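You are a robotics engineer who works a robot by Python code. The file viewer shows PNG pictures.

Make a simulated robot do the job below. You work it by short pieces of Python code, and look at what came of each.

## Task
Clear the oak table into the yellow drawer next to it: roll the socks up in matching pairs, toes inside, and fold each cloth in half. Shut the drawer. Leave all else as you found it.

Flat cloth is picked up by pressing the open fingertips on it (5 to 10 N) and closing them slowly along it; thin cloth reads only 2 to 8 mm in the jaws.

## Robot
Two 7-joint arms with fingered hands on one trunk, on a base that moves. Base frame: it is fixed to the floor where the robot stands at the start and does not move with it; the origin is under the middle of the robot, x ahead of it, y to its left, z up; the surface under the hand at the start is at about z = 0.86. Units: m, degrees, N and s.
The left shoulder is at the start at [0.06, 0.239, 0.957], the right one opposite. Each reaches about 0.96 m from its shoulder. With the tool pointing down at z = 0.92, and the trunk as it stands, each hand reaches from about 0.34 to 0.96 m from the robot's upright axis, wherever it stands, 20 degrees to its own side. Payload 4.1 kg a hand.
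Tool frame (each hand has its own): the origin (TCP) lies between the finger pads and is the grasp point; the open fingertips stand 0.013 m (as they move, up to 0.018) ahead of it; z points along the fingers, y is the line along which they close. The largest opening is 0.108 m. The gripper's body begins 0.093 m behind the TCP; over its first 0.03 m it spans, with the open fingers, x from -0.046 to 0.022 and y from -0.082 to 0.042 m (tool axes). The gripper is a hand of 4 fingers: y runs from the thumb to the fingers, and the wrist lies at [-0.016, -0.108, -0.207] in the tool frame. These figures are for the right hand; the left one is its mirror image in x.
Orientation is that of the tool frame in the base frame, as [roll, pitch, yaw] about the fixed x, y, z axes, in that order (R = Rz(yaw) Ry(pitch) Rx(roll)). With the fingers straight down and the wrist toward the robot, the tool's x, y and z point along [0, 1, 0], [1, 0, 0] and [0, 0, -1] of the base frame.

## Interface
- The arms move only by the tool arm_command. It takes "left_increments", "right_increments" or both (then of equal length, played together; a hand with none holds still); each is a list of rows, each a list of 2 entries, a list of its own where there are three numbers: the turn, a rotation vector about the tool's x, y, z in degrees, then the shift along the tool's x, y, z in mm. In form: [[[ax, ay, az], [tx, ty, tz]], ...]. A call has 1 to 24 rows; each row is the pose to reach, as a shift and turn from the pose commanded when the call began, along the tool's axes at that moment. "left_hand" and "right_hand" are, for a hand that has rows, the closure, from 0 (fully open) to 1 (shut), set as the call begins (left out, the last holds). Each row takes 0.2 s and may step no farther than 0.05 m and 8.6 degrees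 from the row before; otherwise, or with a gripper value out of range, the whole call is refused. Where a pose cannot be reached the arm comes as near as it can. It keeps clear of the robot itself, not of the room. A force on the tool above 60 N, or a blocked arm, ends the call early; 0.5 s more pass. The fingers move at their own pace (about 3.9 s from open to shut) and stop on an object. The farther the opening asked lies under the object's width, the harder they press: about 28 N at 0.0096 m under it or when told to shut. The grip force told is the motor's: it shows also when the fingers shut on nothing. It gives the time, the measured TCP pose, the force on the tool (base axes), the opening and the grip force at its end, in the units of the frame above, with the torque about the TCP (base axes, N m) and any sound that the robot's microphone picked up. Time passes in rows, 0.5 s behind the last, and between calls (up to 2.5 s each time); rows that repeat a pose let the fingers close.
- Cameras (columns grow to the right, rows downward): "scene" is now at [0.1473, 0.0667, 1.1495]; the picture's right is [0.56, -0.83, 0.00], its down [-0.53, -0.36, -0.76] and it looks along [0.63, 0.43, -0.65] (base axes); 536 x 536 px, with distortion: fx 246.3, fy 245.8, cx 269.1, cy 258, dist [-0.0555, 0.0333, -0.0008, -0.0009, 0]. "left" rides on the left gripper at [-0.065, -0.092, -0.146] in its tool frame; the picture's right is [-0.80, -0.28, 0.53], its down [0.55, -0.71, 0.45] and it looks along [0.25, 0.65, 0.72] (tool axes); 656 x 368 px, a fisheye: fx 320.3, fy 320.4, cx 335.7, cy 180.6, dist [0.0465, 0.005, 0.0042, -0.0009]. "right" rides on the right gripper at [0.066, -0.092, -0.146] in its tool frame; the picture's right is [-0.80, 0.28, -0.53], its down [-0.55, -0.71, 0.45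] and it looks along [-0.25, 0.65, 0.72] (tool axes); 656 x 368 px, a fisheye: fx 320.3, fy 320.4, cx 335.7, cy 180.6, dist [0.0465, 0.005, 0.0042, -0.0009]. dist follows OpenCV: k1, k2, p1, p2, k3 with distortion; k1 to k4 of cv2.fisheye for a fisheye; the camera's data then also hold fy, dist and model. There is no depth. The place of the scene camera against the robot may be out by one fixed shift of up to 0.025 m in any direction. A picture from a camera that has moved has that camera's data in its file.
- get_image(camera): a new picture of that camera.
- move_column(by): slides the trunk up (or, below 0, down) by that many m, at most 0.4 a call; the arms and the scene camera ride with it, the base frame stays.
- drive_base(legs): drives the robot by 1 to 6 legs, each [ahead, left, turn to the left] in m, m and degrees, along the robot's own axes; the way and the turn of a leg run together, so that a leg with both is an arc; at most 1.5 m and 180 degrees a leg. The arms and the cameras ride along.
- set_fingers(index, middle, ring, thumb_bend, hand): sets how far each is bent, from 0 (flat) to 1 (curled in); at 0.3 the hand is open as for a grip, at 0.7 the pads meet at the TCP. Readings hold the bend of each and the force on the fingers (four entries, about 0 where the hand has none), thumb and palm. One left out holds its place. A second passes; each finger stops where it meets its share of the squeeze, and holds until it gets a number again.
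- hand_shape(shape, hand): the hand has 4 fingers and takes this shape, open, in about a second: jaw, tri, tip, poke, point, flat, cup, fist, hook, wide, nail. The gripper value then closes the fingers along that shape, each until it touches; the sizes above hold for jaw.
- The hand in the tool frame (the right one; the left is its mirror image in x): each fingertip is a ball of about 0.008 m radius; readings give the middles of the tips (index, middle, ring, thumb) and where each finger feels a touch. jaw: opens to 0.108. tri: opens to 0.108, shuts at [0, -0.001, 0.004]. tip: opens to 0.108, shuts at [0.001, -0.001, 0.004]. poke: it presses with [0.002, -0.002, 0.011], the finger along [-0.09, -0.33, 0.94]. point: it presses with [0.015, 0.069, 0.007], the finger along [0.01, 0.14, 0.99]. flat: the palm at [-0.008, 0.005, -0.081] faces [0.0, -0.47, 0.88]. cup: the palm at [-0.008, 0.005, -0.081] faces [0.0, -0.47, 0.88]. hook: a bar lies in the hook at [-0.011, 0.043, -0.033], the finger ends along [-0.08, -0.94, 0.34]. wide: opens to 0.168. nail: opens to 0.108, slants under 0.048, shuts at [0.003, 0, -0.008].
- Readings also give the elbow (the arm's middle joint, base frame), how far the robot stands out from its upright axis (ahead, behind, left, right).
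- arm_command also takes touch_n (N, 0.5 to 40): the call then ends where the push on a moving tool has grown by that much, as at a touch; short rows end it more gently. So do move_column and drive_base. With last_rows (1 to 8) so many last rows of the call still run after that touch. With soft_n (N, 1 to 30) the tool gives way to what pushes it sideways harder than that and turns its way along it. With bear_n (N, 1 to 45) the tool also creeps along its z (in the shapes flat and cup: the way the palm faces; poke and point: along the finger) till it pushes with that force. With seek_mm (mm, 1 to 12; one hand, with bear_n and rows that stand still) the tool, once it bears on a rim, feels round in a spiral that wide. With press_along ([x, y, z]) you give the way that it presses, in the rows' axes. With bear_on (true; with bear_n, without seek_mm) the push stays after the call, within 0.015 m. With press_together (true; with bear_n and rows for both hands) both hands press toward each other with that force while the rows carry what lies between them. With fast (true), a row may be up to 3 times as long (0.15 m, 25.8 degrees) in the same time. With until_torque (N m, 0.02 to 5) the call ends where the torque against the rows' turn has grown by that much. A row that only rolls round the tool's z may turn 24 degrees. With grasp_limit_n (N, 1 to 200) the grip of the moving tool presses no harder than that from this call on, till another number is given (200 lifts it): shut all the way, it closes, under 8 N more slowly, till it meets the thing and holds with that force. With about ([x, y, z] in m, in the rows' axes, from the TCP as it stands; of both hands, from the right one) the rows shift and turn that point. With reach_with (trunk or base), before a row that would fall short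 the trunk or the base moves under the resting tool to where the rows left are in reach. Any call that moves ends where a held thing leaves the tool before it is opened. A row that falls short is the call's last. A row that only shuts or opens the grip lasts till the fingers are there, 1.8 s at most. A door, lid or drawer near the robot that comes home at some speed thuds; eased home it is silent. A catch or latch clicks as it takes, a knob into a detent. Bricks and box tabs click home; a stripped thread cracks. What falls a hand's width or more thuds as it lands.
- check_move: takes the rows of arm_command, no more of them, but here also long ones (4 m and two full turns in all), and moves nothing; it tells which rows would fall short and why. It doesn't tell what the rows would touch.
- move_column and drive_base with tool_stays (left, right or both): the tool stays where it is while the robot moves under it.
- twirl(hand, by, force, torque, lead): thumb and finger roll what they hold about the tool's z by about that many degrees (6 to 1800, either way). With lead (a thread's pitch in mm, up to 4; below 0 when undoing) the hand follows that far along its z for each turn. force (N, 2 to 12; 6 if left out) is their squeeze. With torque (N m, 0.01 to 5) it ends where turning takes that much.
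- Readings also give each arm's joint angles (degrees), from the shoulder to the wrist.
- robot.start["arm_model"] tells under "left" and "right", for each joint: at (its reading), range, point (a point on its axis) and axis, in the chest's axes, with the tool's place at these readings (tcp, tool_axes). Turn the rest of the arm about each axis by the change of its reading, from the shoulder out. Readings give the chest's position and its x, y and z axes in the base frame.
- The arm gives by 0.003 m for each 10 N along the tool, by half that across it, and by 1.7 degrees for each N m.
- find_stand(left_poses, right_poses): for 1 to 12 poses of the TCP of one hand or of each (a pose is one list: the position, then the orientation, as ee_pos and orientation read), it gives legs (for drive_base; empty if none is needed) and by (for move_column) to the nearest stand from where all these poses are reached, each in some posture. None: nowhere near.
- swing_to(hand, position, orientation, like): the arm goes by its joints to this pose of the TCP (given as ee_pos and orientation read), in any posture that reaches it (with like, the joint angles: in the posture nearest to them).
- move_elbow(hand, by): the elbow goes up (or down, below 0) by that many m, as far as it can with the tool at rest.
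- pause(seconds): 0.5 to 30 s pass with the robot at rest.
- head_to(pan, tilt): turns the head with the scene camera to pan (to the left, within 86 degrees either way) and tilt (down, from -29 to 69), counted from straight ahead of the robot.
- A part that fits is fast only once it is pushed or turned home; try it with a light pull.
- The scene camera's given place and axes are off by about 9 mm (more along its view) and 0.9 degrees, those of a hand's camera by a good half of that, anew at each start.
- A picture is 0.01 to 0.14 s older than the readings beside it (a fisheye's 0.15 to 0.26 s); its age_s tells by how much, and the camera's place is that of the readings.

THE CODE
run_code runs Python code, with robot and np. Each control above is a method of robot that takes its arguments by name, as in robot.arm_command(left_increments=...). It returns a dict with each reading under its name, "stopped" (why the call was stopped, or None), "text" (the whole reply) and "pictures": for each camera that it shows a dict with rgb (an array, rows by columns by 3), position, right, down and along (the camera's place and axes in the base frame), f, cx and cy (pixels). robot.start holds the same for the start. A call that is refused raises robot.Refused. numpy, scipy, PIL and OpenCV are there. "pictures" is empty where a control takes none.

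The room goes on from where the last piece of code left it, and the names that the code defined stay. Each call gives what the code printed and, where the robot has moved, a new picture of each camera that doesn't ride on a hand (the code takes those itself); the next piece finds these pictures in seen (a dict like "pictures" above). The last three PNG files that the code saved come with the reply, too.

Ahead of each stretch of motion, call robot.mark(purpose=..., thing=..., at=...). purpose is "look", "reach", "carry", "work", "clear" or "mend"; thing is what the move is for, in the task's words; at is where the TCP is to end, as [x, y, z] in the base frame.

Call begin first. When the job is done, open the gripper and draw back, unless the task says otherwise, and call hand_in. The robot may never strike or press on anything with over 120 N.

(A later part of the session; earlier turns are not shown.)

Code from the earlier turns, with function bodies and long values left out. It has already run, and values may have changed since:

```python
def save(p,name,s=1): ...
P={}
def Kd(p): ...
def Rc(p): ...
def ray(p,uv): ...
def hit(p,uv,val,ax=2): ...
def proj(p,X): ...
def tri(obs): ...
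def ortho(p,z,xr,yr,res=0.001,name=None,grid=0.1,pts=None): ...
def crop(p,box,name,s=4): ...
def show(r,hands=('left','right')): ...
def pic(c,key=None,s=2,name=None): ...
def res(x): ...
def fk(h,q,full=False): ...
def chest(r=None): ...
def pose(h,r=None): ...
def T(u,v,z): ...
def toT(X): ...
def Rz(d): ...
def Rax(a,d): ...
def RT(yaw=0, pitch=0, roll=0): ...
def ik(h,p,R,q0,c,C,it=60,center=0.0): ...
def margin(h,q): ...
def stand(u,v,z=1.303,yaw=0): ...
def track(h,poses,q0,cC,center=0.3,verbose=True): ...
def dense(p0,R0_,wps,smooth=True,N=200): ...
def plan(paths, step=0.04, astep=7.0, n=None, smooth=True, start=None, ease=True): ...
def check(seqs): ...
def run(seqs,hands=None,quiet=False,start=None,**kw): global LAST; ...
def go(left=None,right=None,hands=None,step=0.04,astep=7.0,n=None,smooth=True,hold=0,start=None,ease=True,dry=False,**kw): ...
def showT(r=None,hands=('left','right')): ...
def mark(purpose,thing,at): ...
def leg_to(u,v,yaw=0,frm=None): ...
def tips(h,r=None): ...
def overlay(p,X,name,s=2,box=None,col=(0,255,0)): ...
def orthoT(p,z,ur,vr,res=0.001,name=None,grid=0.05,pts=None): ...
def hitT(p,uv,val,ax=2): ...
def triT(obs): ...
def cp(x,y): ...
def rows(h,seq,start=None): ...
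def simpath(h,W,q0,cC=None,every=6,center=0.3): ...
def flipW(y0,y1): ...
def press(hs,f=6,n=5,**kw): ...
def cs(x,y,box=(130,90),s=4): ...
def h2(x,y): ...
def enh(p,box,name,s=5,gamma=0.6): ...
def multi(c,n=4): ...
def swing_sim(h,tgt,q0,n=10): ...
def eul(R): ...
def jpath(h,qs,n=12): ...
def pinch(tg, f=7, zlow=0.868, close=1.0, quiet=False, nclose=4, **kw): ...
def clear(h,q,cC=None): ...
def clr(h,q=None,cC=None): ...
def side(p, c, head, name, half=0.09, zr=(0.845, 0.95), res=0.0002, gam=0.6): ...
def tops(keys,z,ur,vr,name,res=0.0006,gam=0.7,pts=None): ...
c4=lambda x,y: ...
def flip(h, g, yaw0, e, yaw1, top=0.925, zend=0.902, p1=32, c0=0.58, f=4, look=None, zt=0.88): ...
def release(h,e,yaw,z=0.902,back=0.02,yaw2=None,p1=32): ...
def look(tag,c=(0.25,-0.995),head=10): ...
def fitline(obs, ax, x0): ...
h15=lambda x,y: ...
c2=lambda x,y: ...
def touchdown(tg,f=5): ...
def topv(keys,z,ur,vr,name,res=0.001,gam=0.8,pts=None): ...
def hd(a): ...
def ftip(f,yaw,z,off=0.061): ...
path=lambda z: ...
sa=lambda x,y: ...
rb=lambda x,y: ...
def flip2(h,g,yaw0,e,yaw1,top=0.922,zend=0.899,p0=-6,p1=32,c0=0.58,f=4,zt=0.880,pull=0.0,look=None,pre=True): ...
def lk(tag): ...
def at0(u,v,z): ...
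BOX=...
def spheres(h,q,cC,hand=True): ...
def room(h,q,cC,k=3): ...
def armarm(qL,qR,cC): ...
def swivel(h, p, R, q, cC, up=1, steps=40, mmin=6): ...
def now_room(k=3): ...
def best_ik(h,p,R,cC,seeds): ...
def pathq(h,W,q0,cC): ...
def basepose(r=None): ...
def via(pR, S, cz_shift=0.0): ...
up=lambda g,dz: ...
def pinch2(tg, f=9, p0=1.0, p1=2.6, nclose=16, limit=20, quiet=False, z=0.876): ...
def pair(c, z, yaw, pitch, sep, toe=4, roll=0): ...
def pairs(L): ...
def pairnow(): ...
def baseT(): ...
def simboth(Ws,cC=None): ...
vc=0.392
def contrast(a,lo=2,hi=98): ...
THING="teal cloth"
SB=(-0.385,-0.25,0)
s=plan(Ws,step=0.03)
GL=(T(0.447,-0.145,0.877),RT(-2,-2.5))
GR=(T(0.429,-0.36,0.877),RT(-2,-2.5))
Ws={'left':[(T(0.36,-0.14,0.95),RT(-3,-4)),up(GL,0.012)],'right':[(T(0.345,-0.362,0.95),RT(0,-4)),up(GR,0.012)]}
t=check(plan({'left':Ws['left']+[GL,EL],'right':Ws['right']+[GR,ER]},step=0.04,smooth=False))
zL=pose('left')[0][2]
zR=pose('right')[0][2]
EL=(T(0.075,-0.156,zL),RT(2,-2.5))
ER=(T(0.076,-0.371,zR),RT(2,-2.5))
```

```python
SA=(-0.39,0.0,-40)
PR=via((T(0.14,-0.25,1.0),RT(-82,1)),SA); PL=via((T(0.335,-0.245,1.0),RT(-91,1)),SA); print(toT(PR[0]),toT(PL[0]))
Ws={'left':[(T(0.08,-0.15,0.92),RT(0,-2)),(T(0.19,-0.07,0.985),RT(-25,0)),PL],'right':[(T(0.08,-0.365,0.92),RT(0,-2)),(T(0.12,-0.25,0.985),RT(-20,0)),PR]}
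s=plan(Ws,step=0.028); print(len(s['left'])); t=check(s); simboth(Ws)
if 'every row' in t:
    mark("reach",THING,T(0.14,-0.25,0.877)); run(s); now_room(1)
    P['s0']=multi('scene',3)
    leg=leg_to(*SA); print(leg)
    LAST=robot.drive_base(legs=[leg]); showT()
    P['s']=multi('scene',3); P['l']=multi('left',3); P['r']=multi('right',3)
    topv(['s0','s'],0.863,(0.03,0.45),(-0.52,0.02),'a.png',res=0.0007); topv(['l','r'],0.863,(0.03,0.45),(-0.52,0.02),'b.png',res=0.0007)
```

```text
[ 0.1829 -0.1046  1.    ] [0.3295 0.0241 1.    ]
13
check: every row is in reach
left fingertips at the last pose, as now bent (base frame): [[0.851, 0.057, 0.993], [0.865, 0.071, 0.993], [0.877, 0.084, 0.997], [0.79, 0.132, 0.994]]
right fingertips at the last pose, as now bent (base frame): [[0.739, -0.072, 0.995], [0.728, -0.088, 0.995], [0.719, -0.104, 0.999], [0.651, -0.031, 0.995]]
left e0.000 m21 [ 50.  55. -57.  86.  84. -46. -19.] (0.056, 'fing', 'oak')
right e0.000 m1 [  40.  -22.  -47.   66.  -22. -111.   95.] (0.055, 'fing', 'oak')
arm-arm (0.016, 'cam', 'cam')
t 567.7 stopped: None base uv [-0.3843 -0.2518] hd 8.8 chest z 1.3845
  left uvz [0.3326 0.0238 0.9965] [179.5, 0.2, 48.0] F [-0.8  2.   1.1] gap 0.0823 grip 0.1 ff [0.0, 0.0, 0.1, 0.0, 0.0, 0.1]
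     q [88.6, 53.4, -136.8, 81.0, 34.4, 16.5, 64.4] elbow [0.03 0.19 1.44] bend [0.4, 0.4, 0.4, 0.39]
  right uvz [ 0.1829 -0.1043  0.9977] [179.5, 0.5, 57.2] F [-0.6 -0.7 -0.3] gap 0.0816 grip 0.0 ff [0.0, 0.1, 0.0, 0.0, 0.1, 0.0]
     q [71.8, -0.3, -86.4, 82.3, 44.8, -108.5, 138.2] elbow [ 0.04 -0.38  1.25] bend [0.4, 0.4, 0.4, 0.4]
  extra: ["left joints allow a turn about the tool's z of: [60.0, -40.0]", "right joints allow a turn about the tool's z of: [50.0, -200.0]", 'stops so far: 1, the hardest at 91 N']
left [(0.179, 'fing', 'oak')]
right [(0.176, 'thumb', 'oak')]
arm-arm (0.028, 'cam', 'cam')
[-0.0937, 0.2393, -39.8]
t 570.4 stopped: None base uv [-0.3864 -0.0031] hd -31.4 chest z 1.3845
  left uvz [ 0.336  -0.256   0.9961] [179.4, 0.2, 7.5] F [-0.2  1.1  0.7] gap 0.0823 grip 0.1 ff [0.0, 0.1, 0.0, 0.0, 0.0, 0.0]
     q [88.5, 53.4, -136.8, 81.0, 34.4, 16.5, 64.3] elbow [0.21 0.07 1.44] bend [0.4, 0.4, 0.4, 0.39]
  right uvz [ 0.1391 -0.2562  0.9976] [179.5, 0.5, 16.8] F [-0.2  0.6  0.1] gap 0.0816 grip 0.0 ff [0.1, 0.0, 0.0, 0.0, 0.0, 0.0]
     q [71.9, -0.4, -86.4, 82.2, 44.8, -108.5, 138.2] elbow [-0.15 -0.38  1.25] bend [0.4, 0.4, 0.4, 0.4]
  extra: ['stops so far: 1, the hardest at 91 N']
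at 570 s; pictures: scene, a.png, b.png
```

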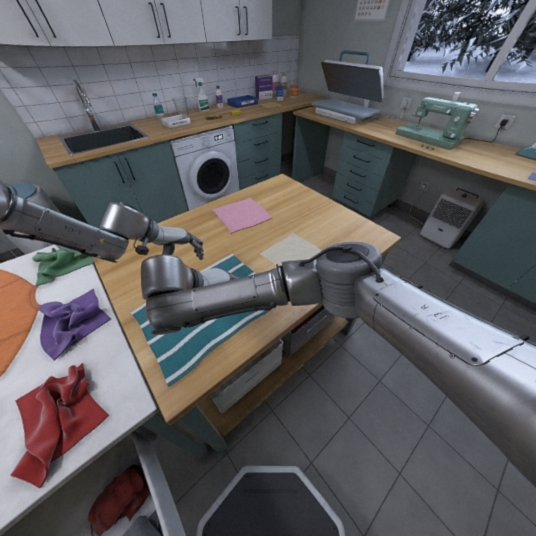

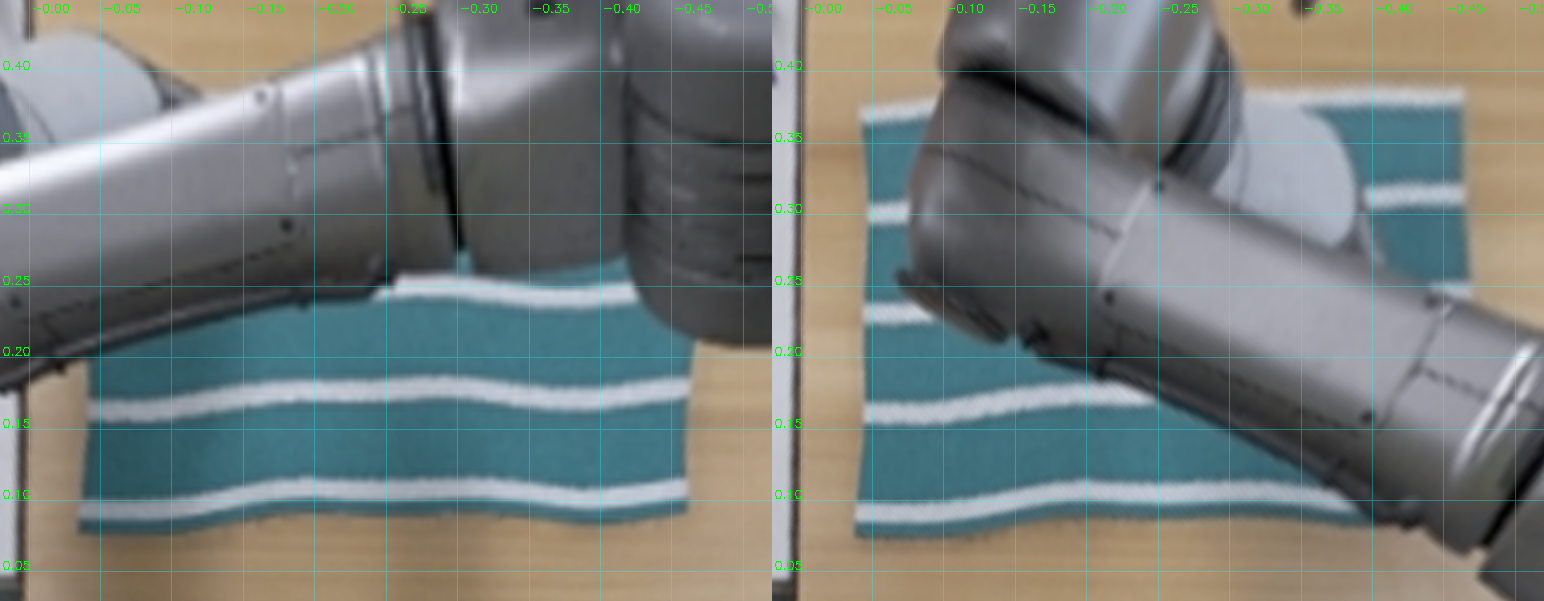

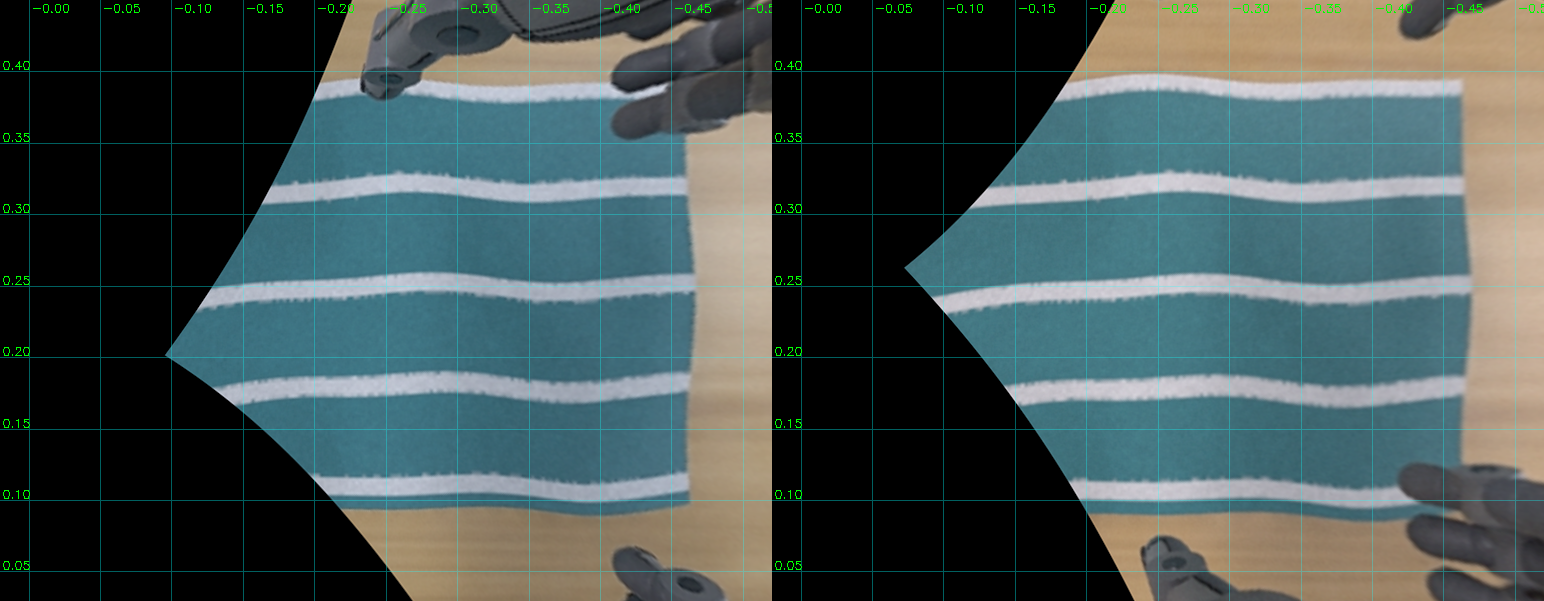

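```python
tg={'right':(0.145,-0.2495,-85),'left':(0.335,-0.2455,-93)}
G={h:(T(u,v,0.877),RT(y,1.0)) for h,(u,v,y) in tg.items()}
Ws={h:[up(G[h],0.06),up(G[h],0.012)] for h in G}
s=plan(Ws,step=0.02); t=check({h:s[h]+[G[h]] for h in G})
if 'every row' in t:
    run(s); now_room(1)
    pinch2(tg,z=0.877)
    P['s']=multi('scene',3); P['l']=multi('left',3); P['r']=multi('right',3)
    save(P['l'],'l.png',2); save(P['r'],'r.png',2); topv(['s','l','r'],0.863,(0.04,0.44),(-0.48,0.0),'a.png',res=0.001)
    print(np.round(toT(tips('left')),4),np.round(toT(tips('right')),4))
```

```text
check: every row is in reach
left fingertips at the last pose, as now bent (base frame): [[0.862, -0.218, 0.874], [0.881, -0.217, 0.874], [0.899, -0.216, 0.878], [0.866, -0.122, 0.875]]
right fingertips at the last pose, as now bent (base frame): [[0.699, -0.248, 0.874], [0.68, -0.252, 0.875], [0.663, -0.258, 0.879], [0.662, -0.158, 0.874]]
t 572.7 stopped: None base uv [-0.3864 -0.0031] hd -31.4 chest z 1.3837
  right uvz [ 0.1438 -0.2503  0.8898] [179.2, 0.0, 14.1] F [-0.5  0.6 -0.5] gap 0.0816 grip 0.1 ff [0.0, 0.0, 0.0, 0.0, 0.0, 0.0]
     q [68.8, -7.8, -99.1, 65.3, 46.8, -94.5, 142.4] elbow [-0.14 -0.33  1.22] bend [0.4, 0.4, 0.4, 0.4]
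  left uvz [ 0.3348 -0.2461  0.89  ] [179.0, 0.0, 6.0] F [ 0.1 -0.1  0.6] gap 0.0823 grip 0.1 ff [0.1, 0.0, 0.0, 0.0, 0.1, 0.0]
     q [73.4, 48.0, -129.0, 68.9, 35.5, 18.2, 56.4] elbow [0.21 0.06 1.34] bend [0.4, 0.4, 0.4, 0.39]
  extra: ["left joints allow a turn about the tool's z of: [40.0, -30.0]", "right joints allow a turn about the tool's z of: [10.0, -180.0]", 'stops so far: 1, the hardest at 91 N']
left [(0.069, 'thumb', 'oak')]
right [(0.068, 'thumb', 'oak')]
arm-arm (0.021, 'cam', 'cam')
touch [array([ 0.1453, -0.2493,  0.8762]), array([ 0.3347, -0.2459,  0.8768])] stopped
press [(np.float64(0.8753), 7.9, [0.05, -0.02, 0.37]), (np.float64(0.8755), 7.3, [0.08, -0.15, 0.23])]
t 583.5 stopped: None base uv [-0.3864 -0.0031] hd -31.4 chest z 1.3847
  right uvz [ 0.1448 -0.2485  0.8762] [177.4, -0.1, 13.6] F [-1.5  1.   9.8] gap 0.0008 grip 19.9 ff [0.0, 0.0, 0.0, 0.0, 0.1, 0.1]
     q [67.7, -10.8, -101.4, 59.7, 46.4, -93.0, 142.1] elbow [-0.14 -0.31  1.21] bend [0.71, 0.71, 0.72, 0.62]
  left uvz [ 0.3343 -0.2464  0.8758] [177.7, 0.0, 5.9] F [-0.3  0.   8.7] gap 0.0 grip 19.7 ff [0.0, 0.0, 0.0, 0.1, 0.0, 0.0]
     q [70.3, 46.7, -127.0, 65.5, 35.9, 19.8, 54.8] elbow [0.2  0.06 1.32] bend [0.71, 0.71, 0.71, 0.64]
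  extra: ['left_mean force: [-0.79, 0.05, 9.21]', 'right_mean force: [-1.23, 1.38, 9.45]', "left joints allow a turn about the tool's z of: [30.0, -30.0]", "right joints allow a turn about the tool's z of: [10.0, -170.0]", 'stops so far: 1, the hardest at 91 N']
[[ 0.3244 -0.2457  0.8722]
 [ 0.3454 -0.2518  0.8723]
 [ 0.3604 -0.2502  0.875 ]
 [ 0.3354 -0.2296  0.8719]] [[ 0.1544 -0.2476  0.8715]
 [ 0.1354 -0.2536  0.8722]
 [ 0.118  -0.2511  0.8766]
 [ 0.1433 -0.2309  0.8728]]
at 583 s; pictures: scene, l.png, r.png, a.png
```

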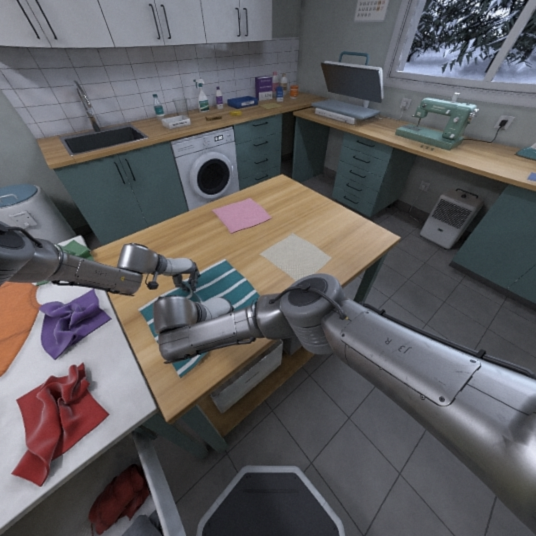

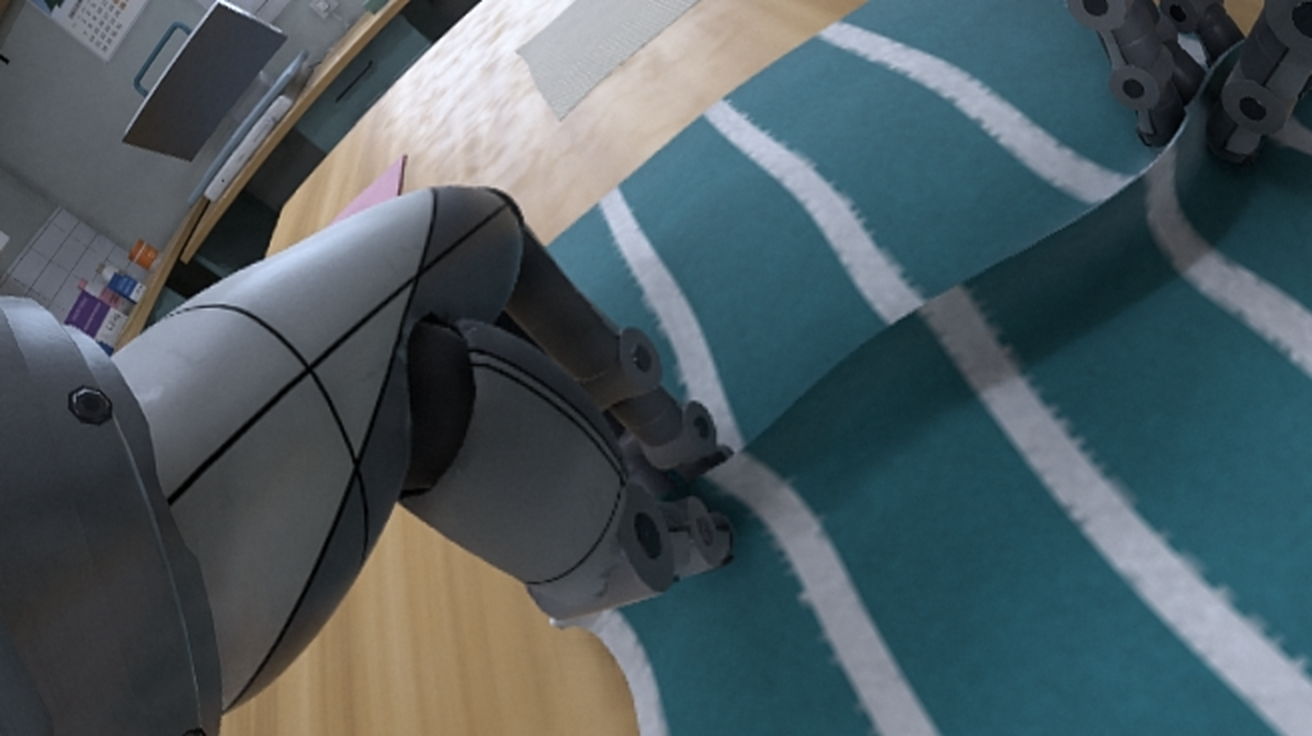

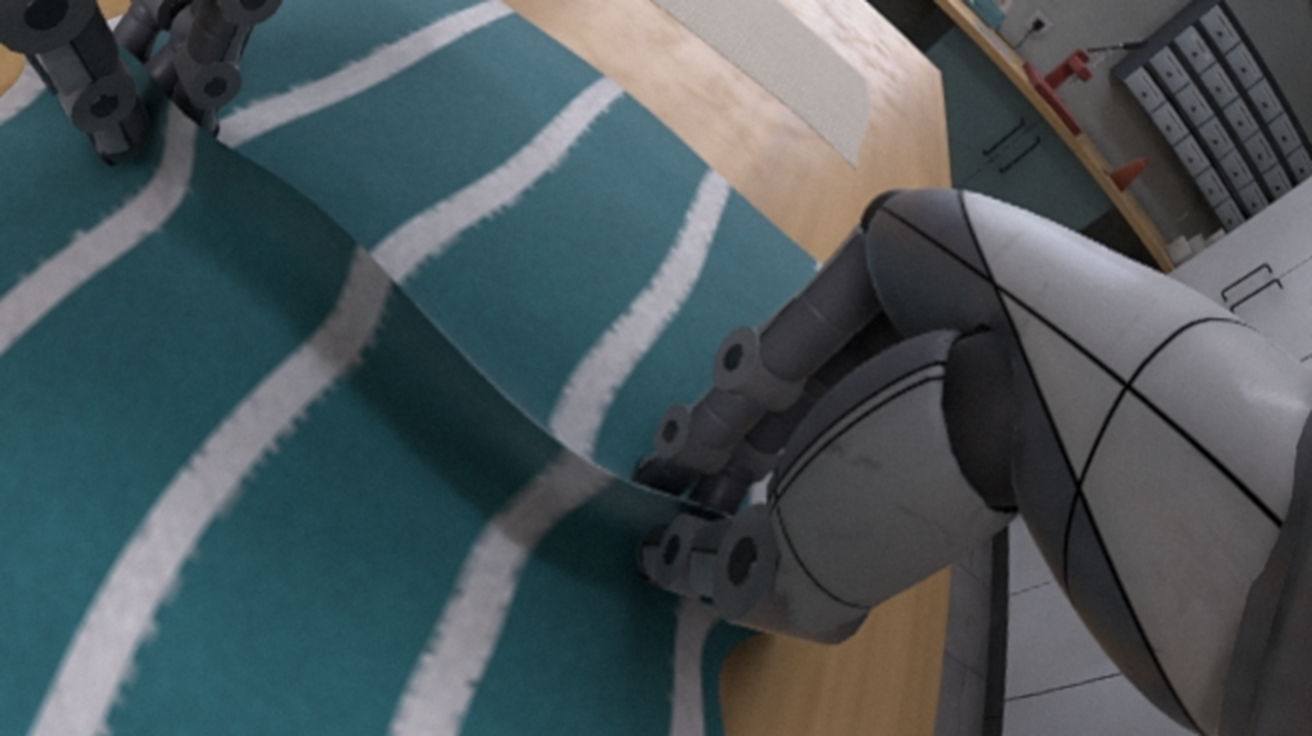

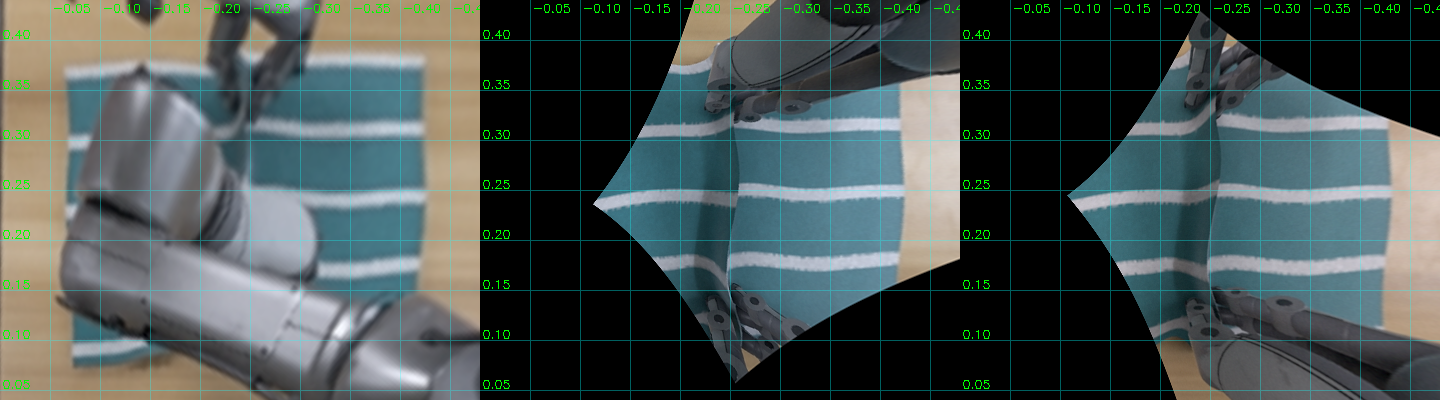

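```python
c,z,yw,sep=pairnow(); print(c,z,yw,sep); b,hb=baseT(); cc=b+0.465*hd(hb)
Ws=pairs([(c,0.93,yw,2,sep),(c+[-0.015,-0.005],1.05,yw+3,-3,sep),((c+cc)/2,1.11,(yw+hb)/2,-12,sep),(cc,1.115,hb,-20,sep)])
s=plan(Ws,step=0.018,astep=4); print(len(s['left'])); t=check(s); simboth(Ws)
if 'every row' in t:
    mark("work",THING,Ws['right'][-1][0]); run(s); now_room(1)
    if not LAST['stopped']:
        mark("carry",THING,T(0.0,0.30,0.64))
        SD=(-0.53,0.39,0); LAST=robot.drive_base(legs=[leg_to(*SD)]); showT()
    P['s']=multi('scene',1); save(P['s'],'s.png',2)
```

```text
[ 0.2395 -0.2475] 0.876 -89.36864951847578 0.189470657358864
27
check: left hand would fall short: row 17, 18, 19, 20, 21, 22, 23, 24 (row 17: joint 6, 7 at its end (1 is at the shoulder); short by 0.009 m and 1.0 degrees; the last pose is in reach with the trunk moved by -0.05 m; with reach_with the robot looks for a place from which the rows are in reach)
left fingertips at the last pose, as now bent (base frame): [[0.555, -0.21, 1.106], [0.57, -0.195, 1.105], [0.579, -0.181, 1.108], [0.548, -0.193, 1.113]]
right fingertips at the last pose, as now bent (base frame): [[0.467, -0.358, 1.108], [0.462, -0.376, 1.107], [0.452, -0.39, 1.112], [0.448, -0.359, 1.115]]
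left e0.167 m1 [ 102.   53. -113.  139.   60.  -60.  110.] (0.051, 'thumb', 'oak')
right e0.000 m6 [ 68.  51. -73. 138.  60. -91.  96.] (0.051, 'thumb', 'oak')
arm-arm (0.005, 'thumb', 'cam')
at 583 s; pictures: scene
```

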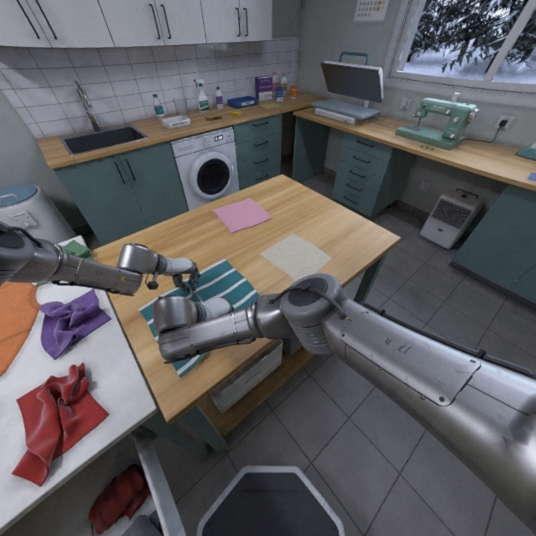

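```python
var={}
var['a']=pairs([(c,0.93,yw,3,sep),(c+[-0.02,-0.005],1.04,yw+5,5,sep),((c+cc)/2,1.085,(yw+hb)/2,5,sep),(cc+0.03*hd(hb),1.10,hb-4,-5,sep),(cc,1.115,hb,-20,sep)])
var['b']=pairs([(c,0.93,yw,3,sep),(c+[-0.03,-0.005],1.03,yw+12,10,sep),((c+cc)/2,1.08,hb-12,8,sep),(cc+0.03*hd(hb),1.10,hb,-5,sep),(cc,1.115,hb,-20,sep)])
var['c']=pairs([(c,0.93,yw,3,sep),(c+[-0.01,-0.02],1.04,yw+15,3,sep),(c+[-0.06,-0.07],1.085,hb,0,sep),(cc+0.05*hd(hb),1.10,hb,-10,sep),(cc,1.115,hb,-20,sep)])
for k,Ws in var.items():
    print(k); s=plan(Ws,step=0.018,astep=4); print(len(s['left'])); t=robot.check_move(**{h+'_increments':rows(h,[s[h][i] for i in np.unique(np.round(np.linspace(0,len(s[h])-1,24)).astype(int))]) for h in s})['text']; print(t.split('\n')[0]); simboth(Ws)
```

```text
a
29
every row is in reach
left e0.000 m5 [ 101.   53. -113.  139.   60.  -60.  110.] (0.051, 'thumb', 'oak')
right e0.000 m3 [ 101.   53. -112.  139.   60.  -61.  110.] (0.051, 'thumb', 'oak')
arm-arm (0.011, 'cam', 'cam')
b
28
every row is in reach
left e0.000 m4 [ 101.   53. -113.  139.   60.  -60.  110.] (0.051, 'thumb', 'oak')
right e0.000 m5 [ 67.  51. -73. 138.  60. -91.  95.] (0.051, 'thumb', 'oak')
arm-arm (0.011, 'cam', 'cam')
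c
31
every row is in reach
left e0.000 m5 [ 66.  52. -72. 139.  60. -92.  95.] (0.051, 'thumb', 'oak')
right e0.000 m6 [ 67.  51. -73. 138.  60. -91.  95.] (0.051, 'thumb', 'oak')
arm-arm (0.011, 'cam', 'cam')
at 583 s; pictures: scene
```

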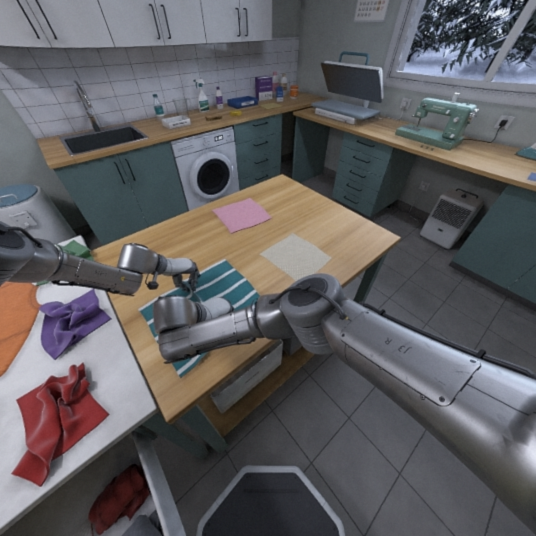

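```python
Ws=var['c']; s=plan(Ws,step=0.018,astep=4)
mark("work",THING,Ws['right'][-1][0]); run(s); now_room(1)
print(pairnow())
if not LAST['stopped'] and abs(pairnow()[3]-sep)<0.01:
    mark("carry",THING,T(0.0,0.30,0.64))
    SD=(-0.53,0.39,0); LAST=robot.drive_base(legs=[leg_to(*SD)]); showT()
P['s']=multi('scene',1); save(P['s'],'s.png',2)
```

```text
t 591.9 stopped: None base uv [-0.3864 -0.0031] hd -31.4 chest z 1.385
  left uvz [ 0.0295 -0.2309  1.1098] [-160.2, 0.0, 54.6] F [ 0.9 -0.2  0.7] gap 0.0 grip 19.9 ff [0.0, 0.0, 0.0, 0.0, 0.1, 0.0]
     q [93.9, 54.9, -105.3, 139.8, 59.3, -66.9, 107.9] elbow [0.2  0.06 1.48] bend [0.7, 0.71, 0.72, 0.66]
  right uvz [-0.0931 -0.3773  1.1118] [-160.2, 0.2, 62.8] F [-0.7  0.7 -1.1] gap 0.0 grip 20.1 ff [0.1, 0.0, 0.1, 0.1, 0.0, 0.0]
     q [85.6, 54.7, -94.7, 139.4, 60.5, -74.7, 103.8] elbow [-0.36 -0.6   1.44] bend [0.71, 0.71, 0.72, 0.64]
  extra: ["left joints allow a turn about the tool's z of: [50.0, -60.0]", "right joints allow a turn about the tool's z of: [60.0, -260.0]", 'stops so far: 1, the hardest at 91 N']
left [(0.269, 'fing', 'oak')]
right [(0.273, 'fing', 'oak')]
arm-arm (0.012, 'cam', 'cam')
(array([-0.0318, -0.3041]), np.float64(1.1107999999999998), np.float64(-39.943176152386386), np.float64(0.19098083673499813))
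t 595.4 stopped: None base uv [-0.537   0.3978] hd 8.9 chest z 1.385
  left uvz [-0.0679  0.4946  1.11  ] [-160.2, 0.0, 95.1] F [-0.7  1.9  0.1] gap 0.0 grip 19.7 ff [0.1, 0.1, 0.1, 0.0, 0.1, 0.0]
     q [93.9, 54.9, -105.2, 139.8, 59.4, -66.9, 107.9] elbow [-0.12  0.83  1.48] bend [0.7, 0.71, 0.72, 0.66]
  right uvz [-0.0659  0.3042  1.1121] [-160.2, 0.2, 103.3] F [-1.  -0.  -0.4] gap 0.0 grip 19.9 ff [0.0, 0.0, 0.0, 0.1, 0.0, 0.1]
     q [85.6, 54.6, -94.7, 139.3, 60.6, -74.7, 103.7] elbow [-0.12 -0.04  1.44] bend [0.71, 0.71, 0.72, 0.64]
  extra: ['stops so far: 1, the hardest at 91 N']
at 596 s; pictures: scene, s.png
```

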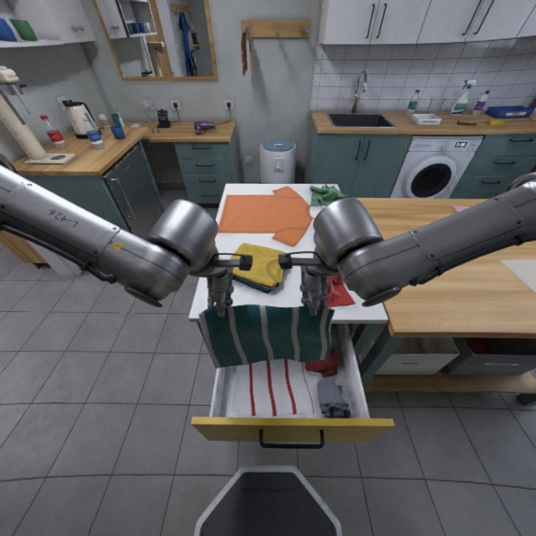

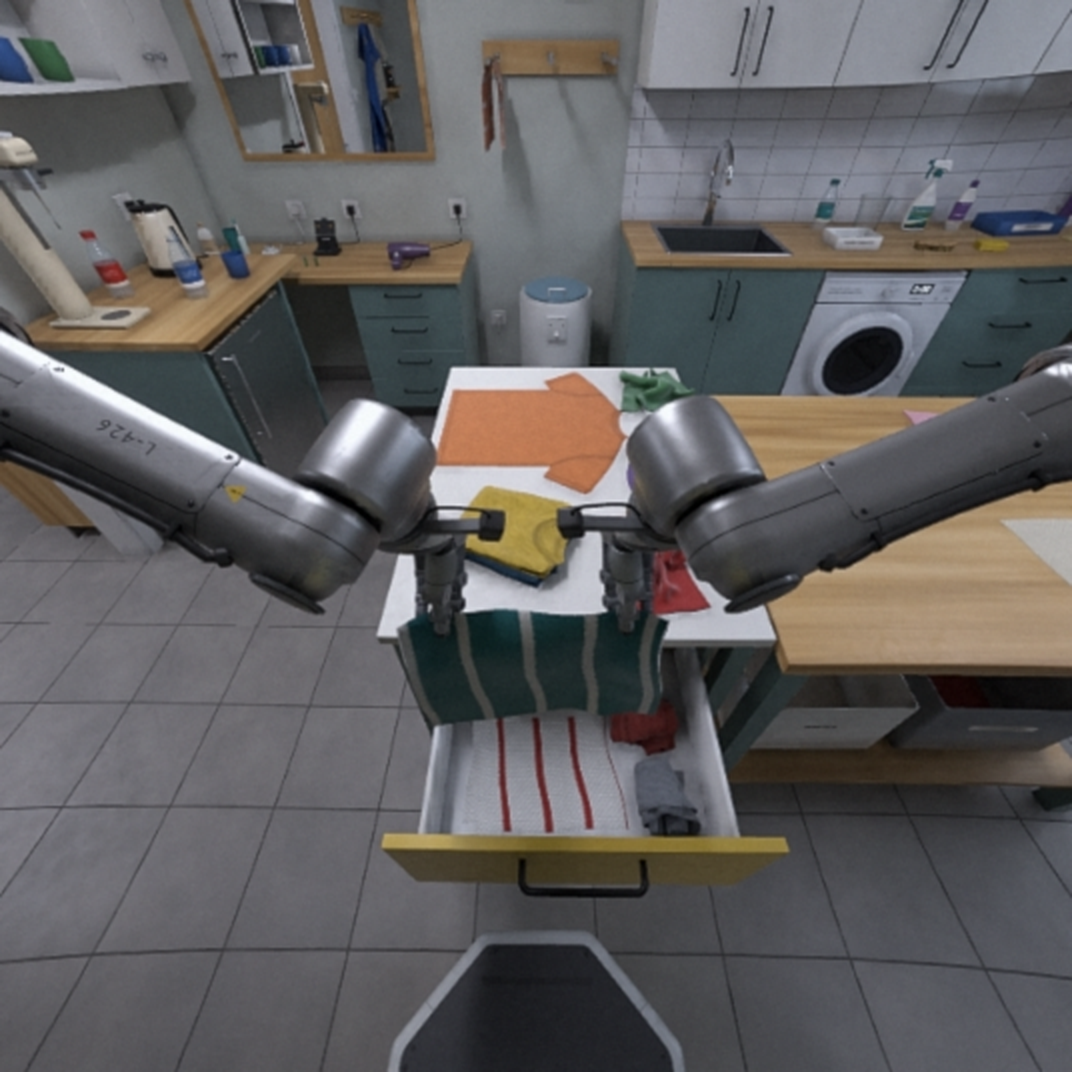

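```python
P['s']=multi('scene',4); P['l']=multi('left',3); P['r']=multi('right',3)
enh(P['s'],(190,295,350,375),'c.png',8,0.5); enh(P['l'],(320,0,656,368),'a.png',3,0.5); enh(P['r'],(0,0,420,368),'b.png',3,0.5)
for u in (-0.10,-0.09,-0.08): print(u,np.round(hitT(P['s'],[[216,362],[271,357],[329,356]],u,ax=0),3).tolist())
print(np.round(hitT(P['s'],[[199,314],[334,311]],1.125),3))
```

```text
-0.1 [[-0.1, 0.544, 0.883], [-0.1, 0.391, 0.918], [-0.1, 0.236, 0.922]]
-0.09 [[-0.09, 0.55, 0.858], [-0.09, 0.391, 0.894], [-0.09, 0.23, 0.898]]
-0.08 [[-0.08, 0.555, 0.832], [-0.08, 0.391, 0.87], [-0.08, 0.224, 0.874]]
[[-0.095  0.543  1.125]
 [-0.088  0.259  1.125]]
at 598 s; pictures: c.png, a.png, b.png
```

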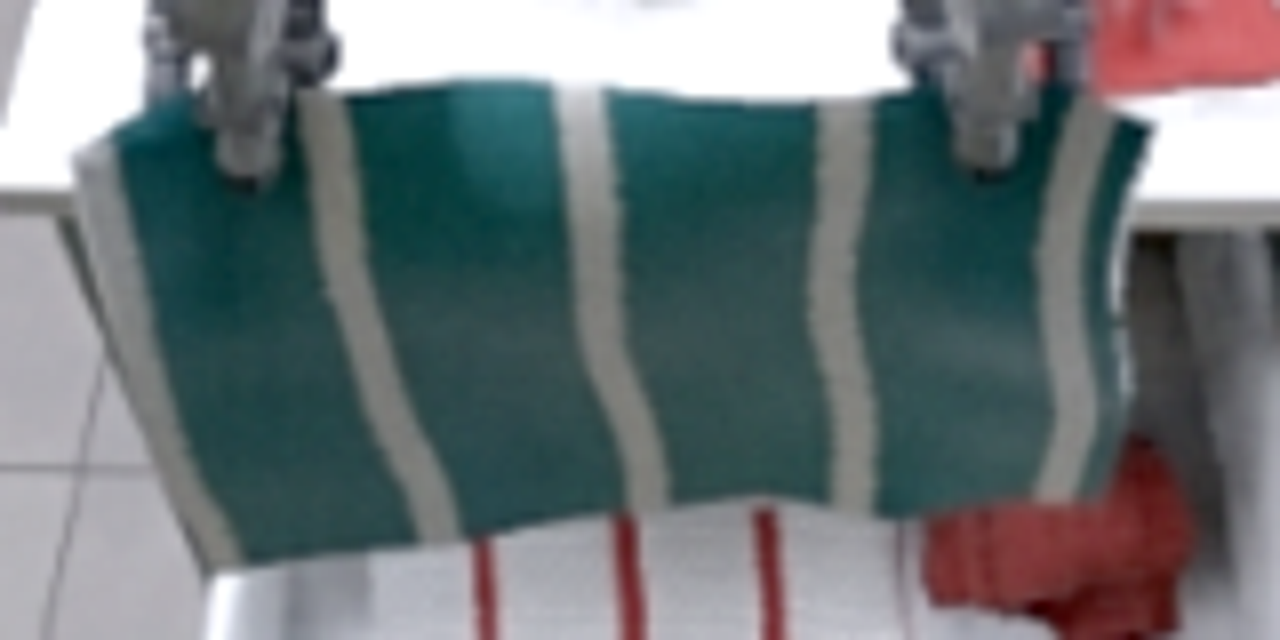

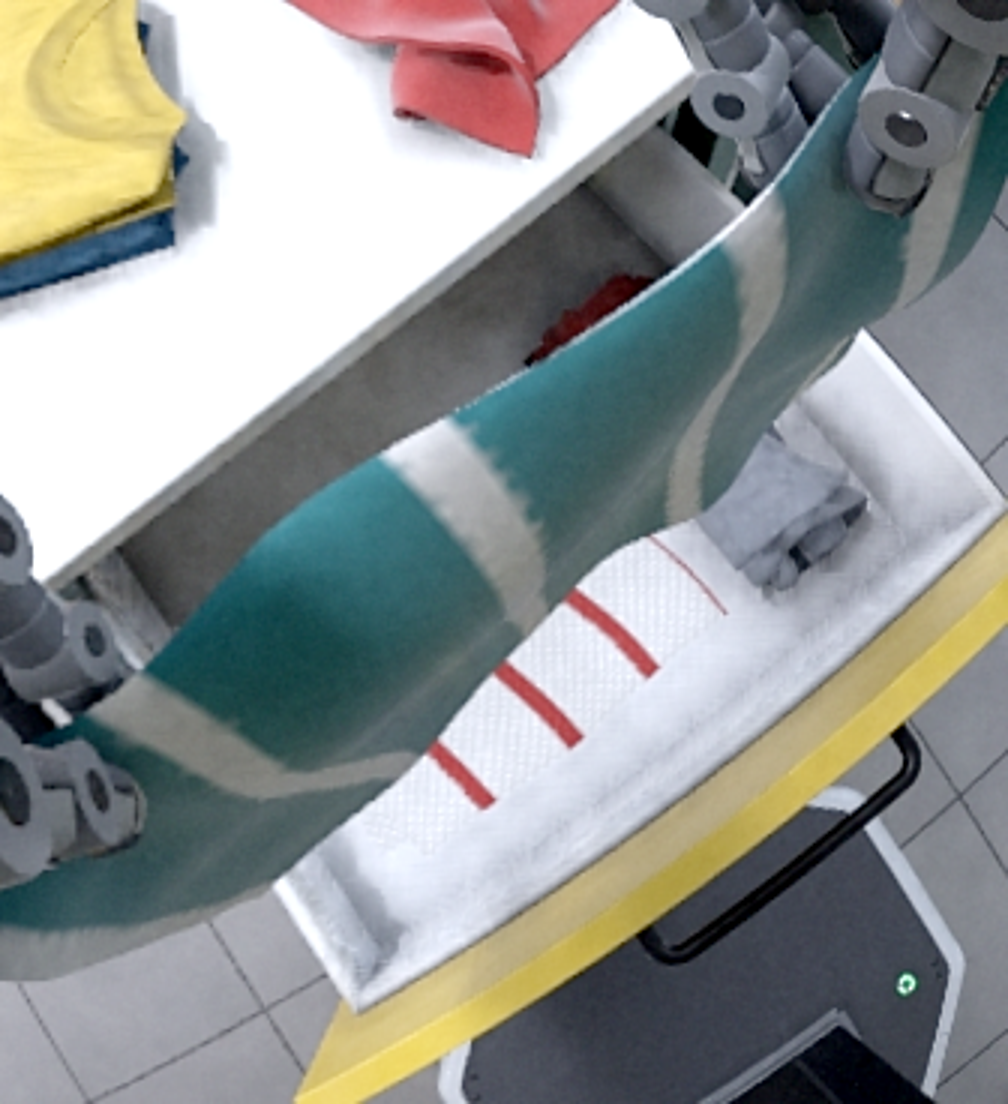

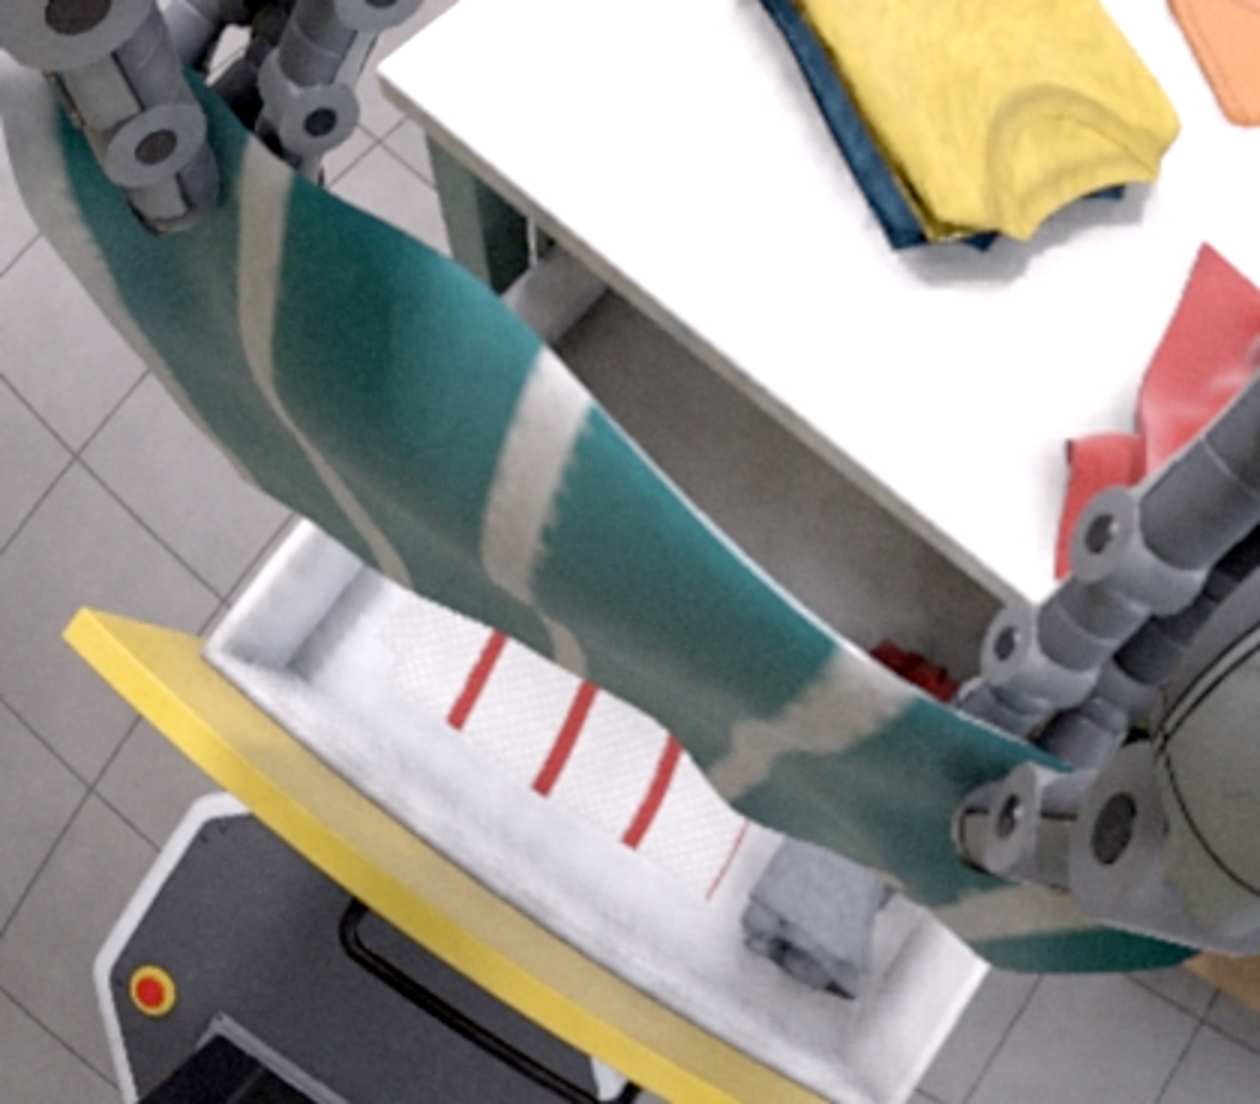

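```python
showT()
print(BOX)
```

```text
t 595.4 stopped: None base uv [-0.537   0.3978] hd 8.9 chest z 1.385
  left uvz [-0.0679  0.4946  1.11  ] [-160.2, 0.0, 95.1] F [-0.7  1.9  0.1] gap 0.0 grip 19.7 ff [0.1, 0.1, 0.1, 0.0, 0.1, 0.0]
     q [93.9, 54.9, -105.2, 139.8, 59.4, -66.9, 107.9] elbow [-0.12  0.83  1.48] bend [0.7, 0.71, 0.72, 0.66]
  right uvz [-0.0659  0.3042  1.1121] [-160.2, 0.2, 103.3] F [-1.  -0.  -0.4] gap 0.0 grip 19.9 ff [0.0, 0.0, 0.0, 0.1, 0.0, 0.1]
     q [85.6, 54.6, -94.7, 139.3, 60.6, -74.7, 103.7] elbow [-0.12 -0.04  1.44] bend [0.71, 0.71, 0.72, 0.64]
  extra: ['stops so far: 1, the hardest at 91 N']
{'panel': ([-0.242, 0.076, 0.584], [-0.22, 0.605, 0.825]), 'wallR': ([-0.22, 0.097, 0.6], [0.15, 0.11, 0.743]), 'wallL': ([-0.22, 0.558, 0.6], [0.15, 0.571, 0.743]), 'white': ([0.052, 0.01, 0.825], [0.7, 0.66, 0.857]), 'oak': ([0, -1.1, 0.82], [0.79, 0.005, 0.859]), 'cabR': ([0.067, 0.01, 0.0], [0.6, 0.095, 0.83]), 'cabL': ([0.067, 0.59, 0.0], [0.6, 0.66, 0.83]), 'front': ([-0.22, 0.1, 0.6], [-0.205, 0.57, 0.743])}
at 598 s; pictures: none, as the robot has not moved
```

```python
print(THING, sep)
vc=0.393
W=pairs([((-0.092,vc),1.0,0,-22,sep),((-0.14,vc),0.89,0,-20,sep),((-0.15,vc),0.83,0,-18,sep)])
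simboth(W)
go(**W,dry=True)
lk('t0'); P['s_t0']=multi('scene',3)
save(P['l_t0'],'a.png',1.5); save(P['r_t0'],'b.png',1.5); save(P['s_t0'],'c.png',1.6)
```

```text
teal cloth 0.189470657358864
left e0.000 m5 [ 31.  39. -86. 118.  13. -80.  90.] (0.065, 'thumb', 'panel')
right e0.000 m6 [ 30.  39. -86. 119.  13. -80.  89.] (0.065, 'thumb', 'panel')
arm-arm (0.01, 'cam', 'cam')
rows 8
check: every row is in reach
left fingertips at the last pose, as now bent (base frame): [[0.273, 0.469, 0.826], [0.273, 0.489, 0.824], [0.27, 0.506, 0.83], [0.255, 0.478, 0.831]]
right fingertips at the last pose, as now bent (base frame): [[0.3, 0.301, 0.826], [0.306, 0.283, 0.824], [0.308, 0.265, 0.83], [0.286, 0.288, 0.832]]
at 598 s; pictures: scene, a.png, b.png, c.png
```

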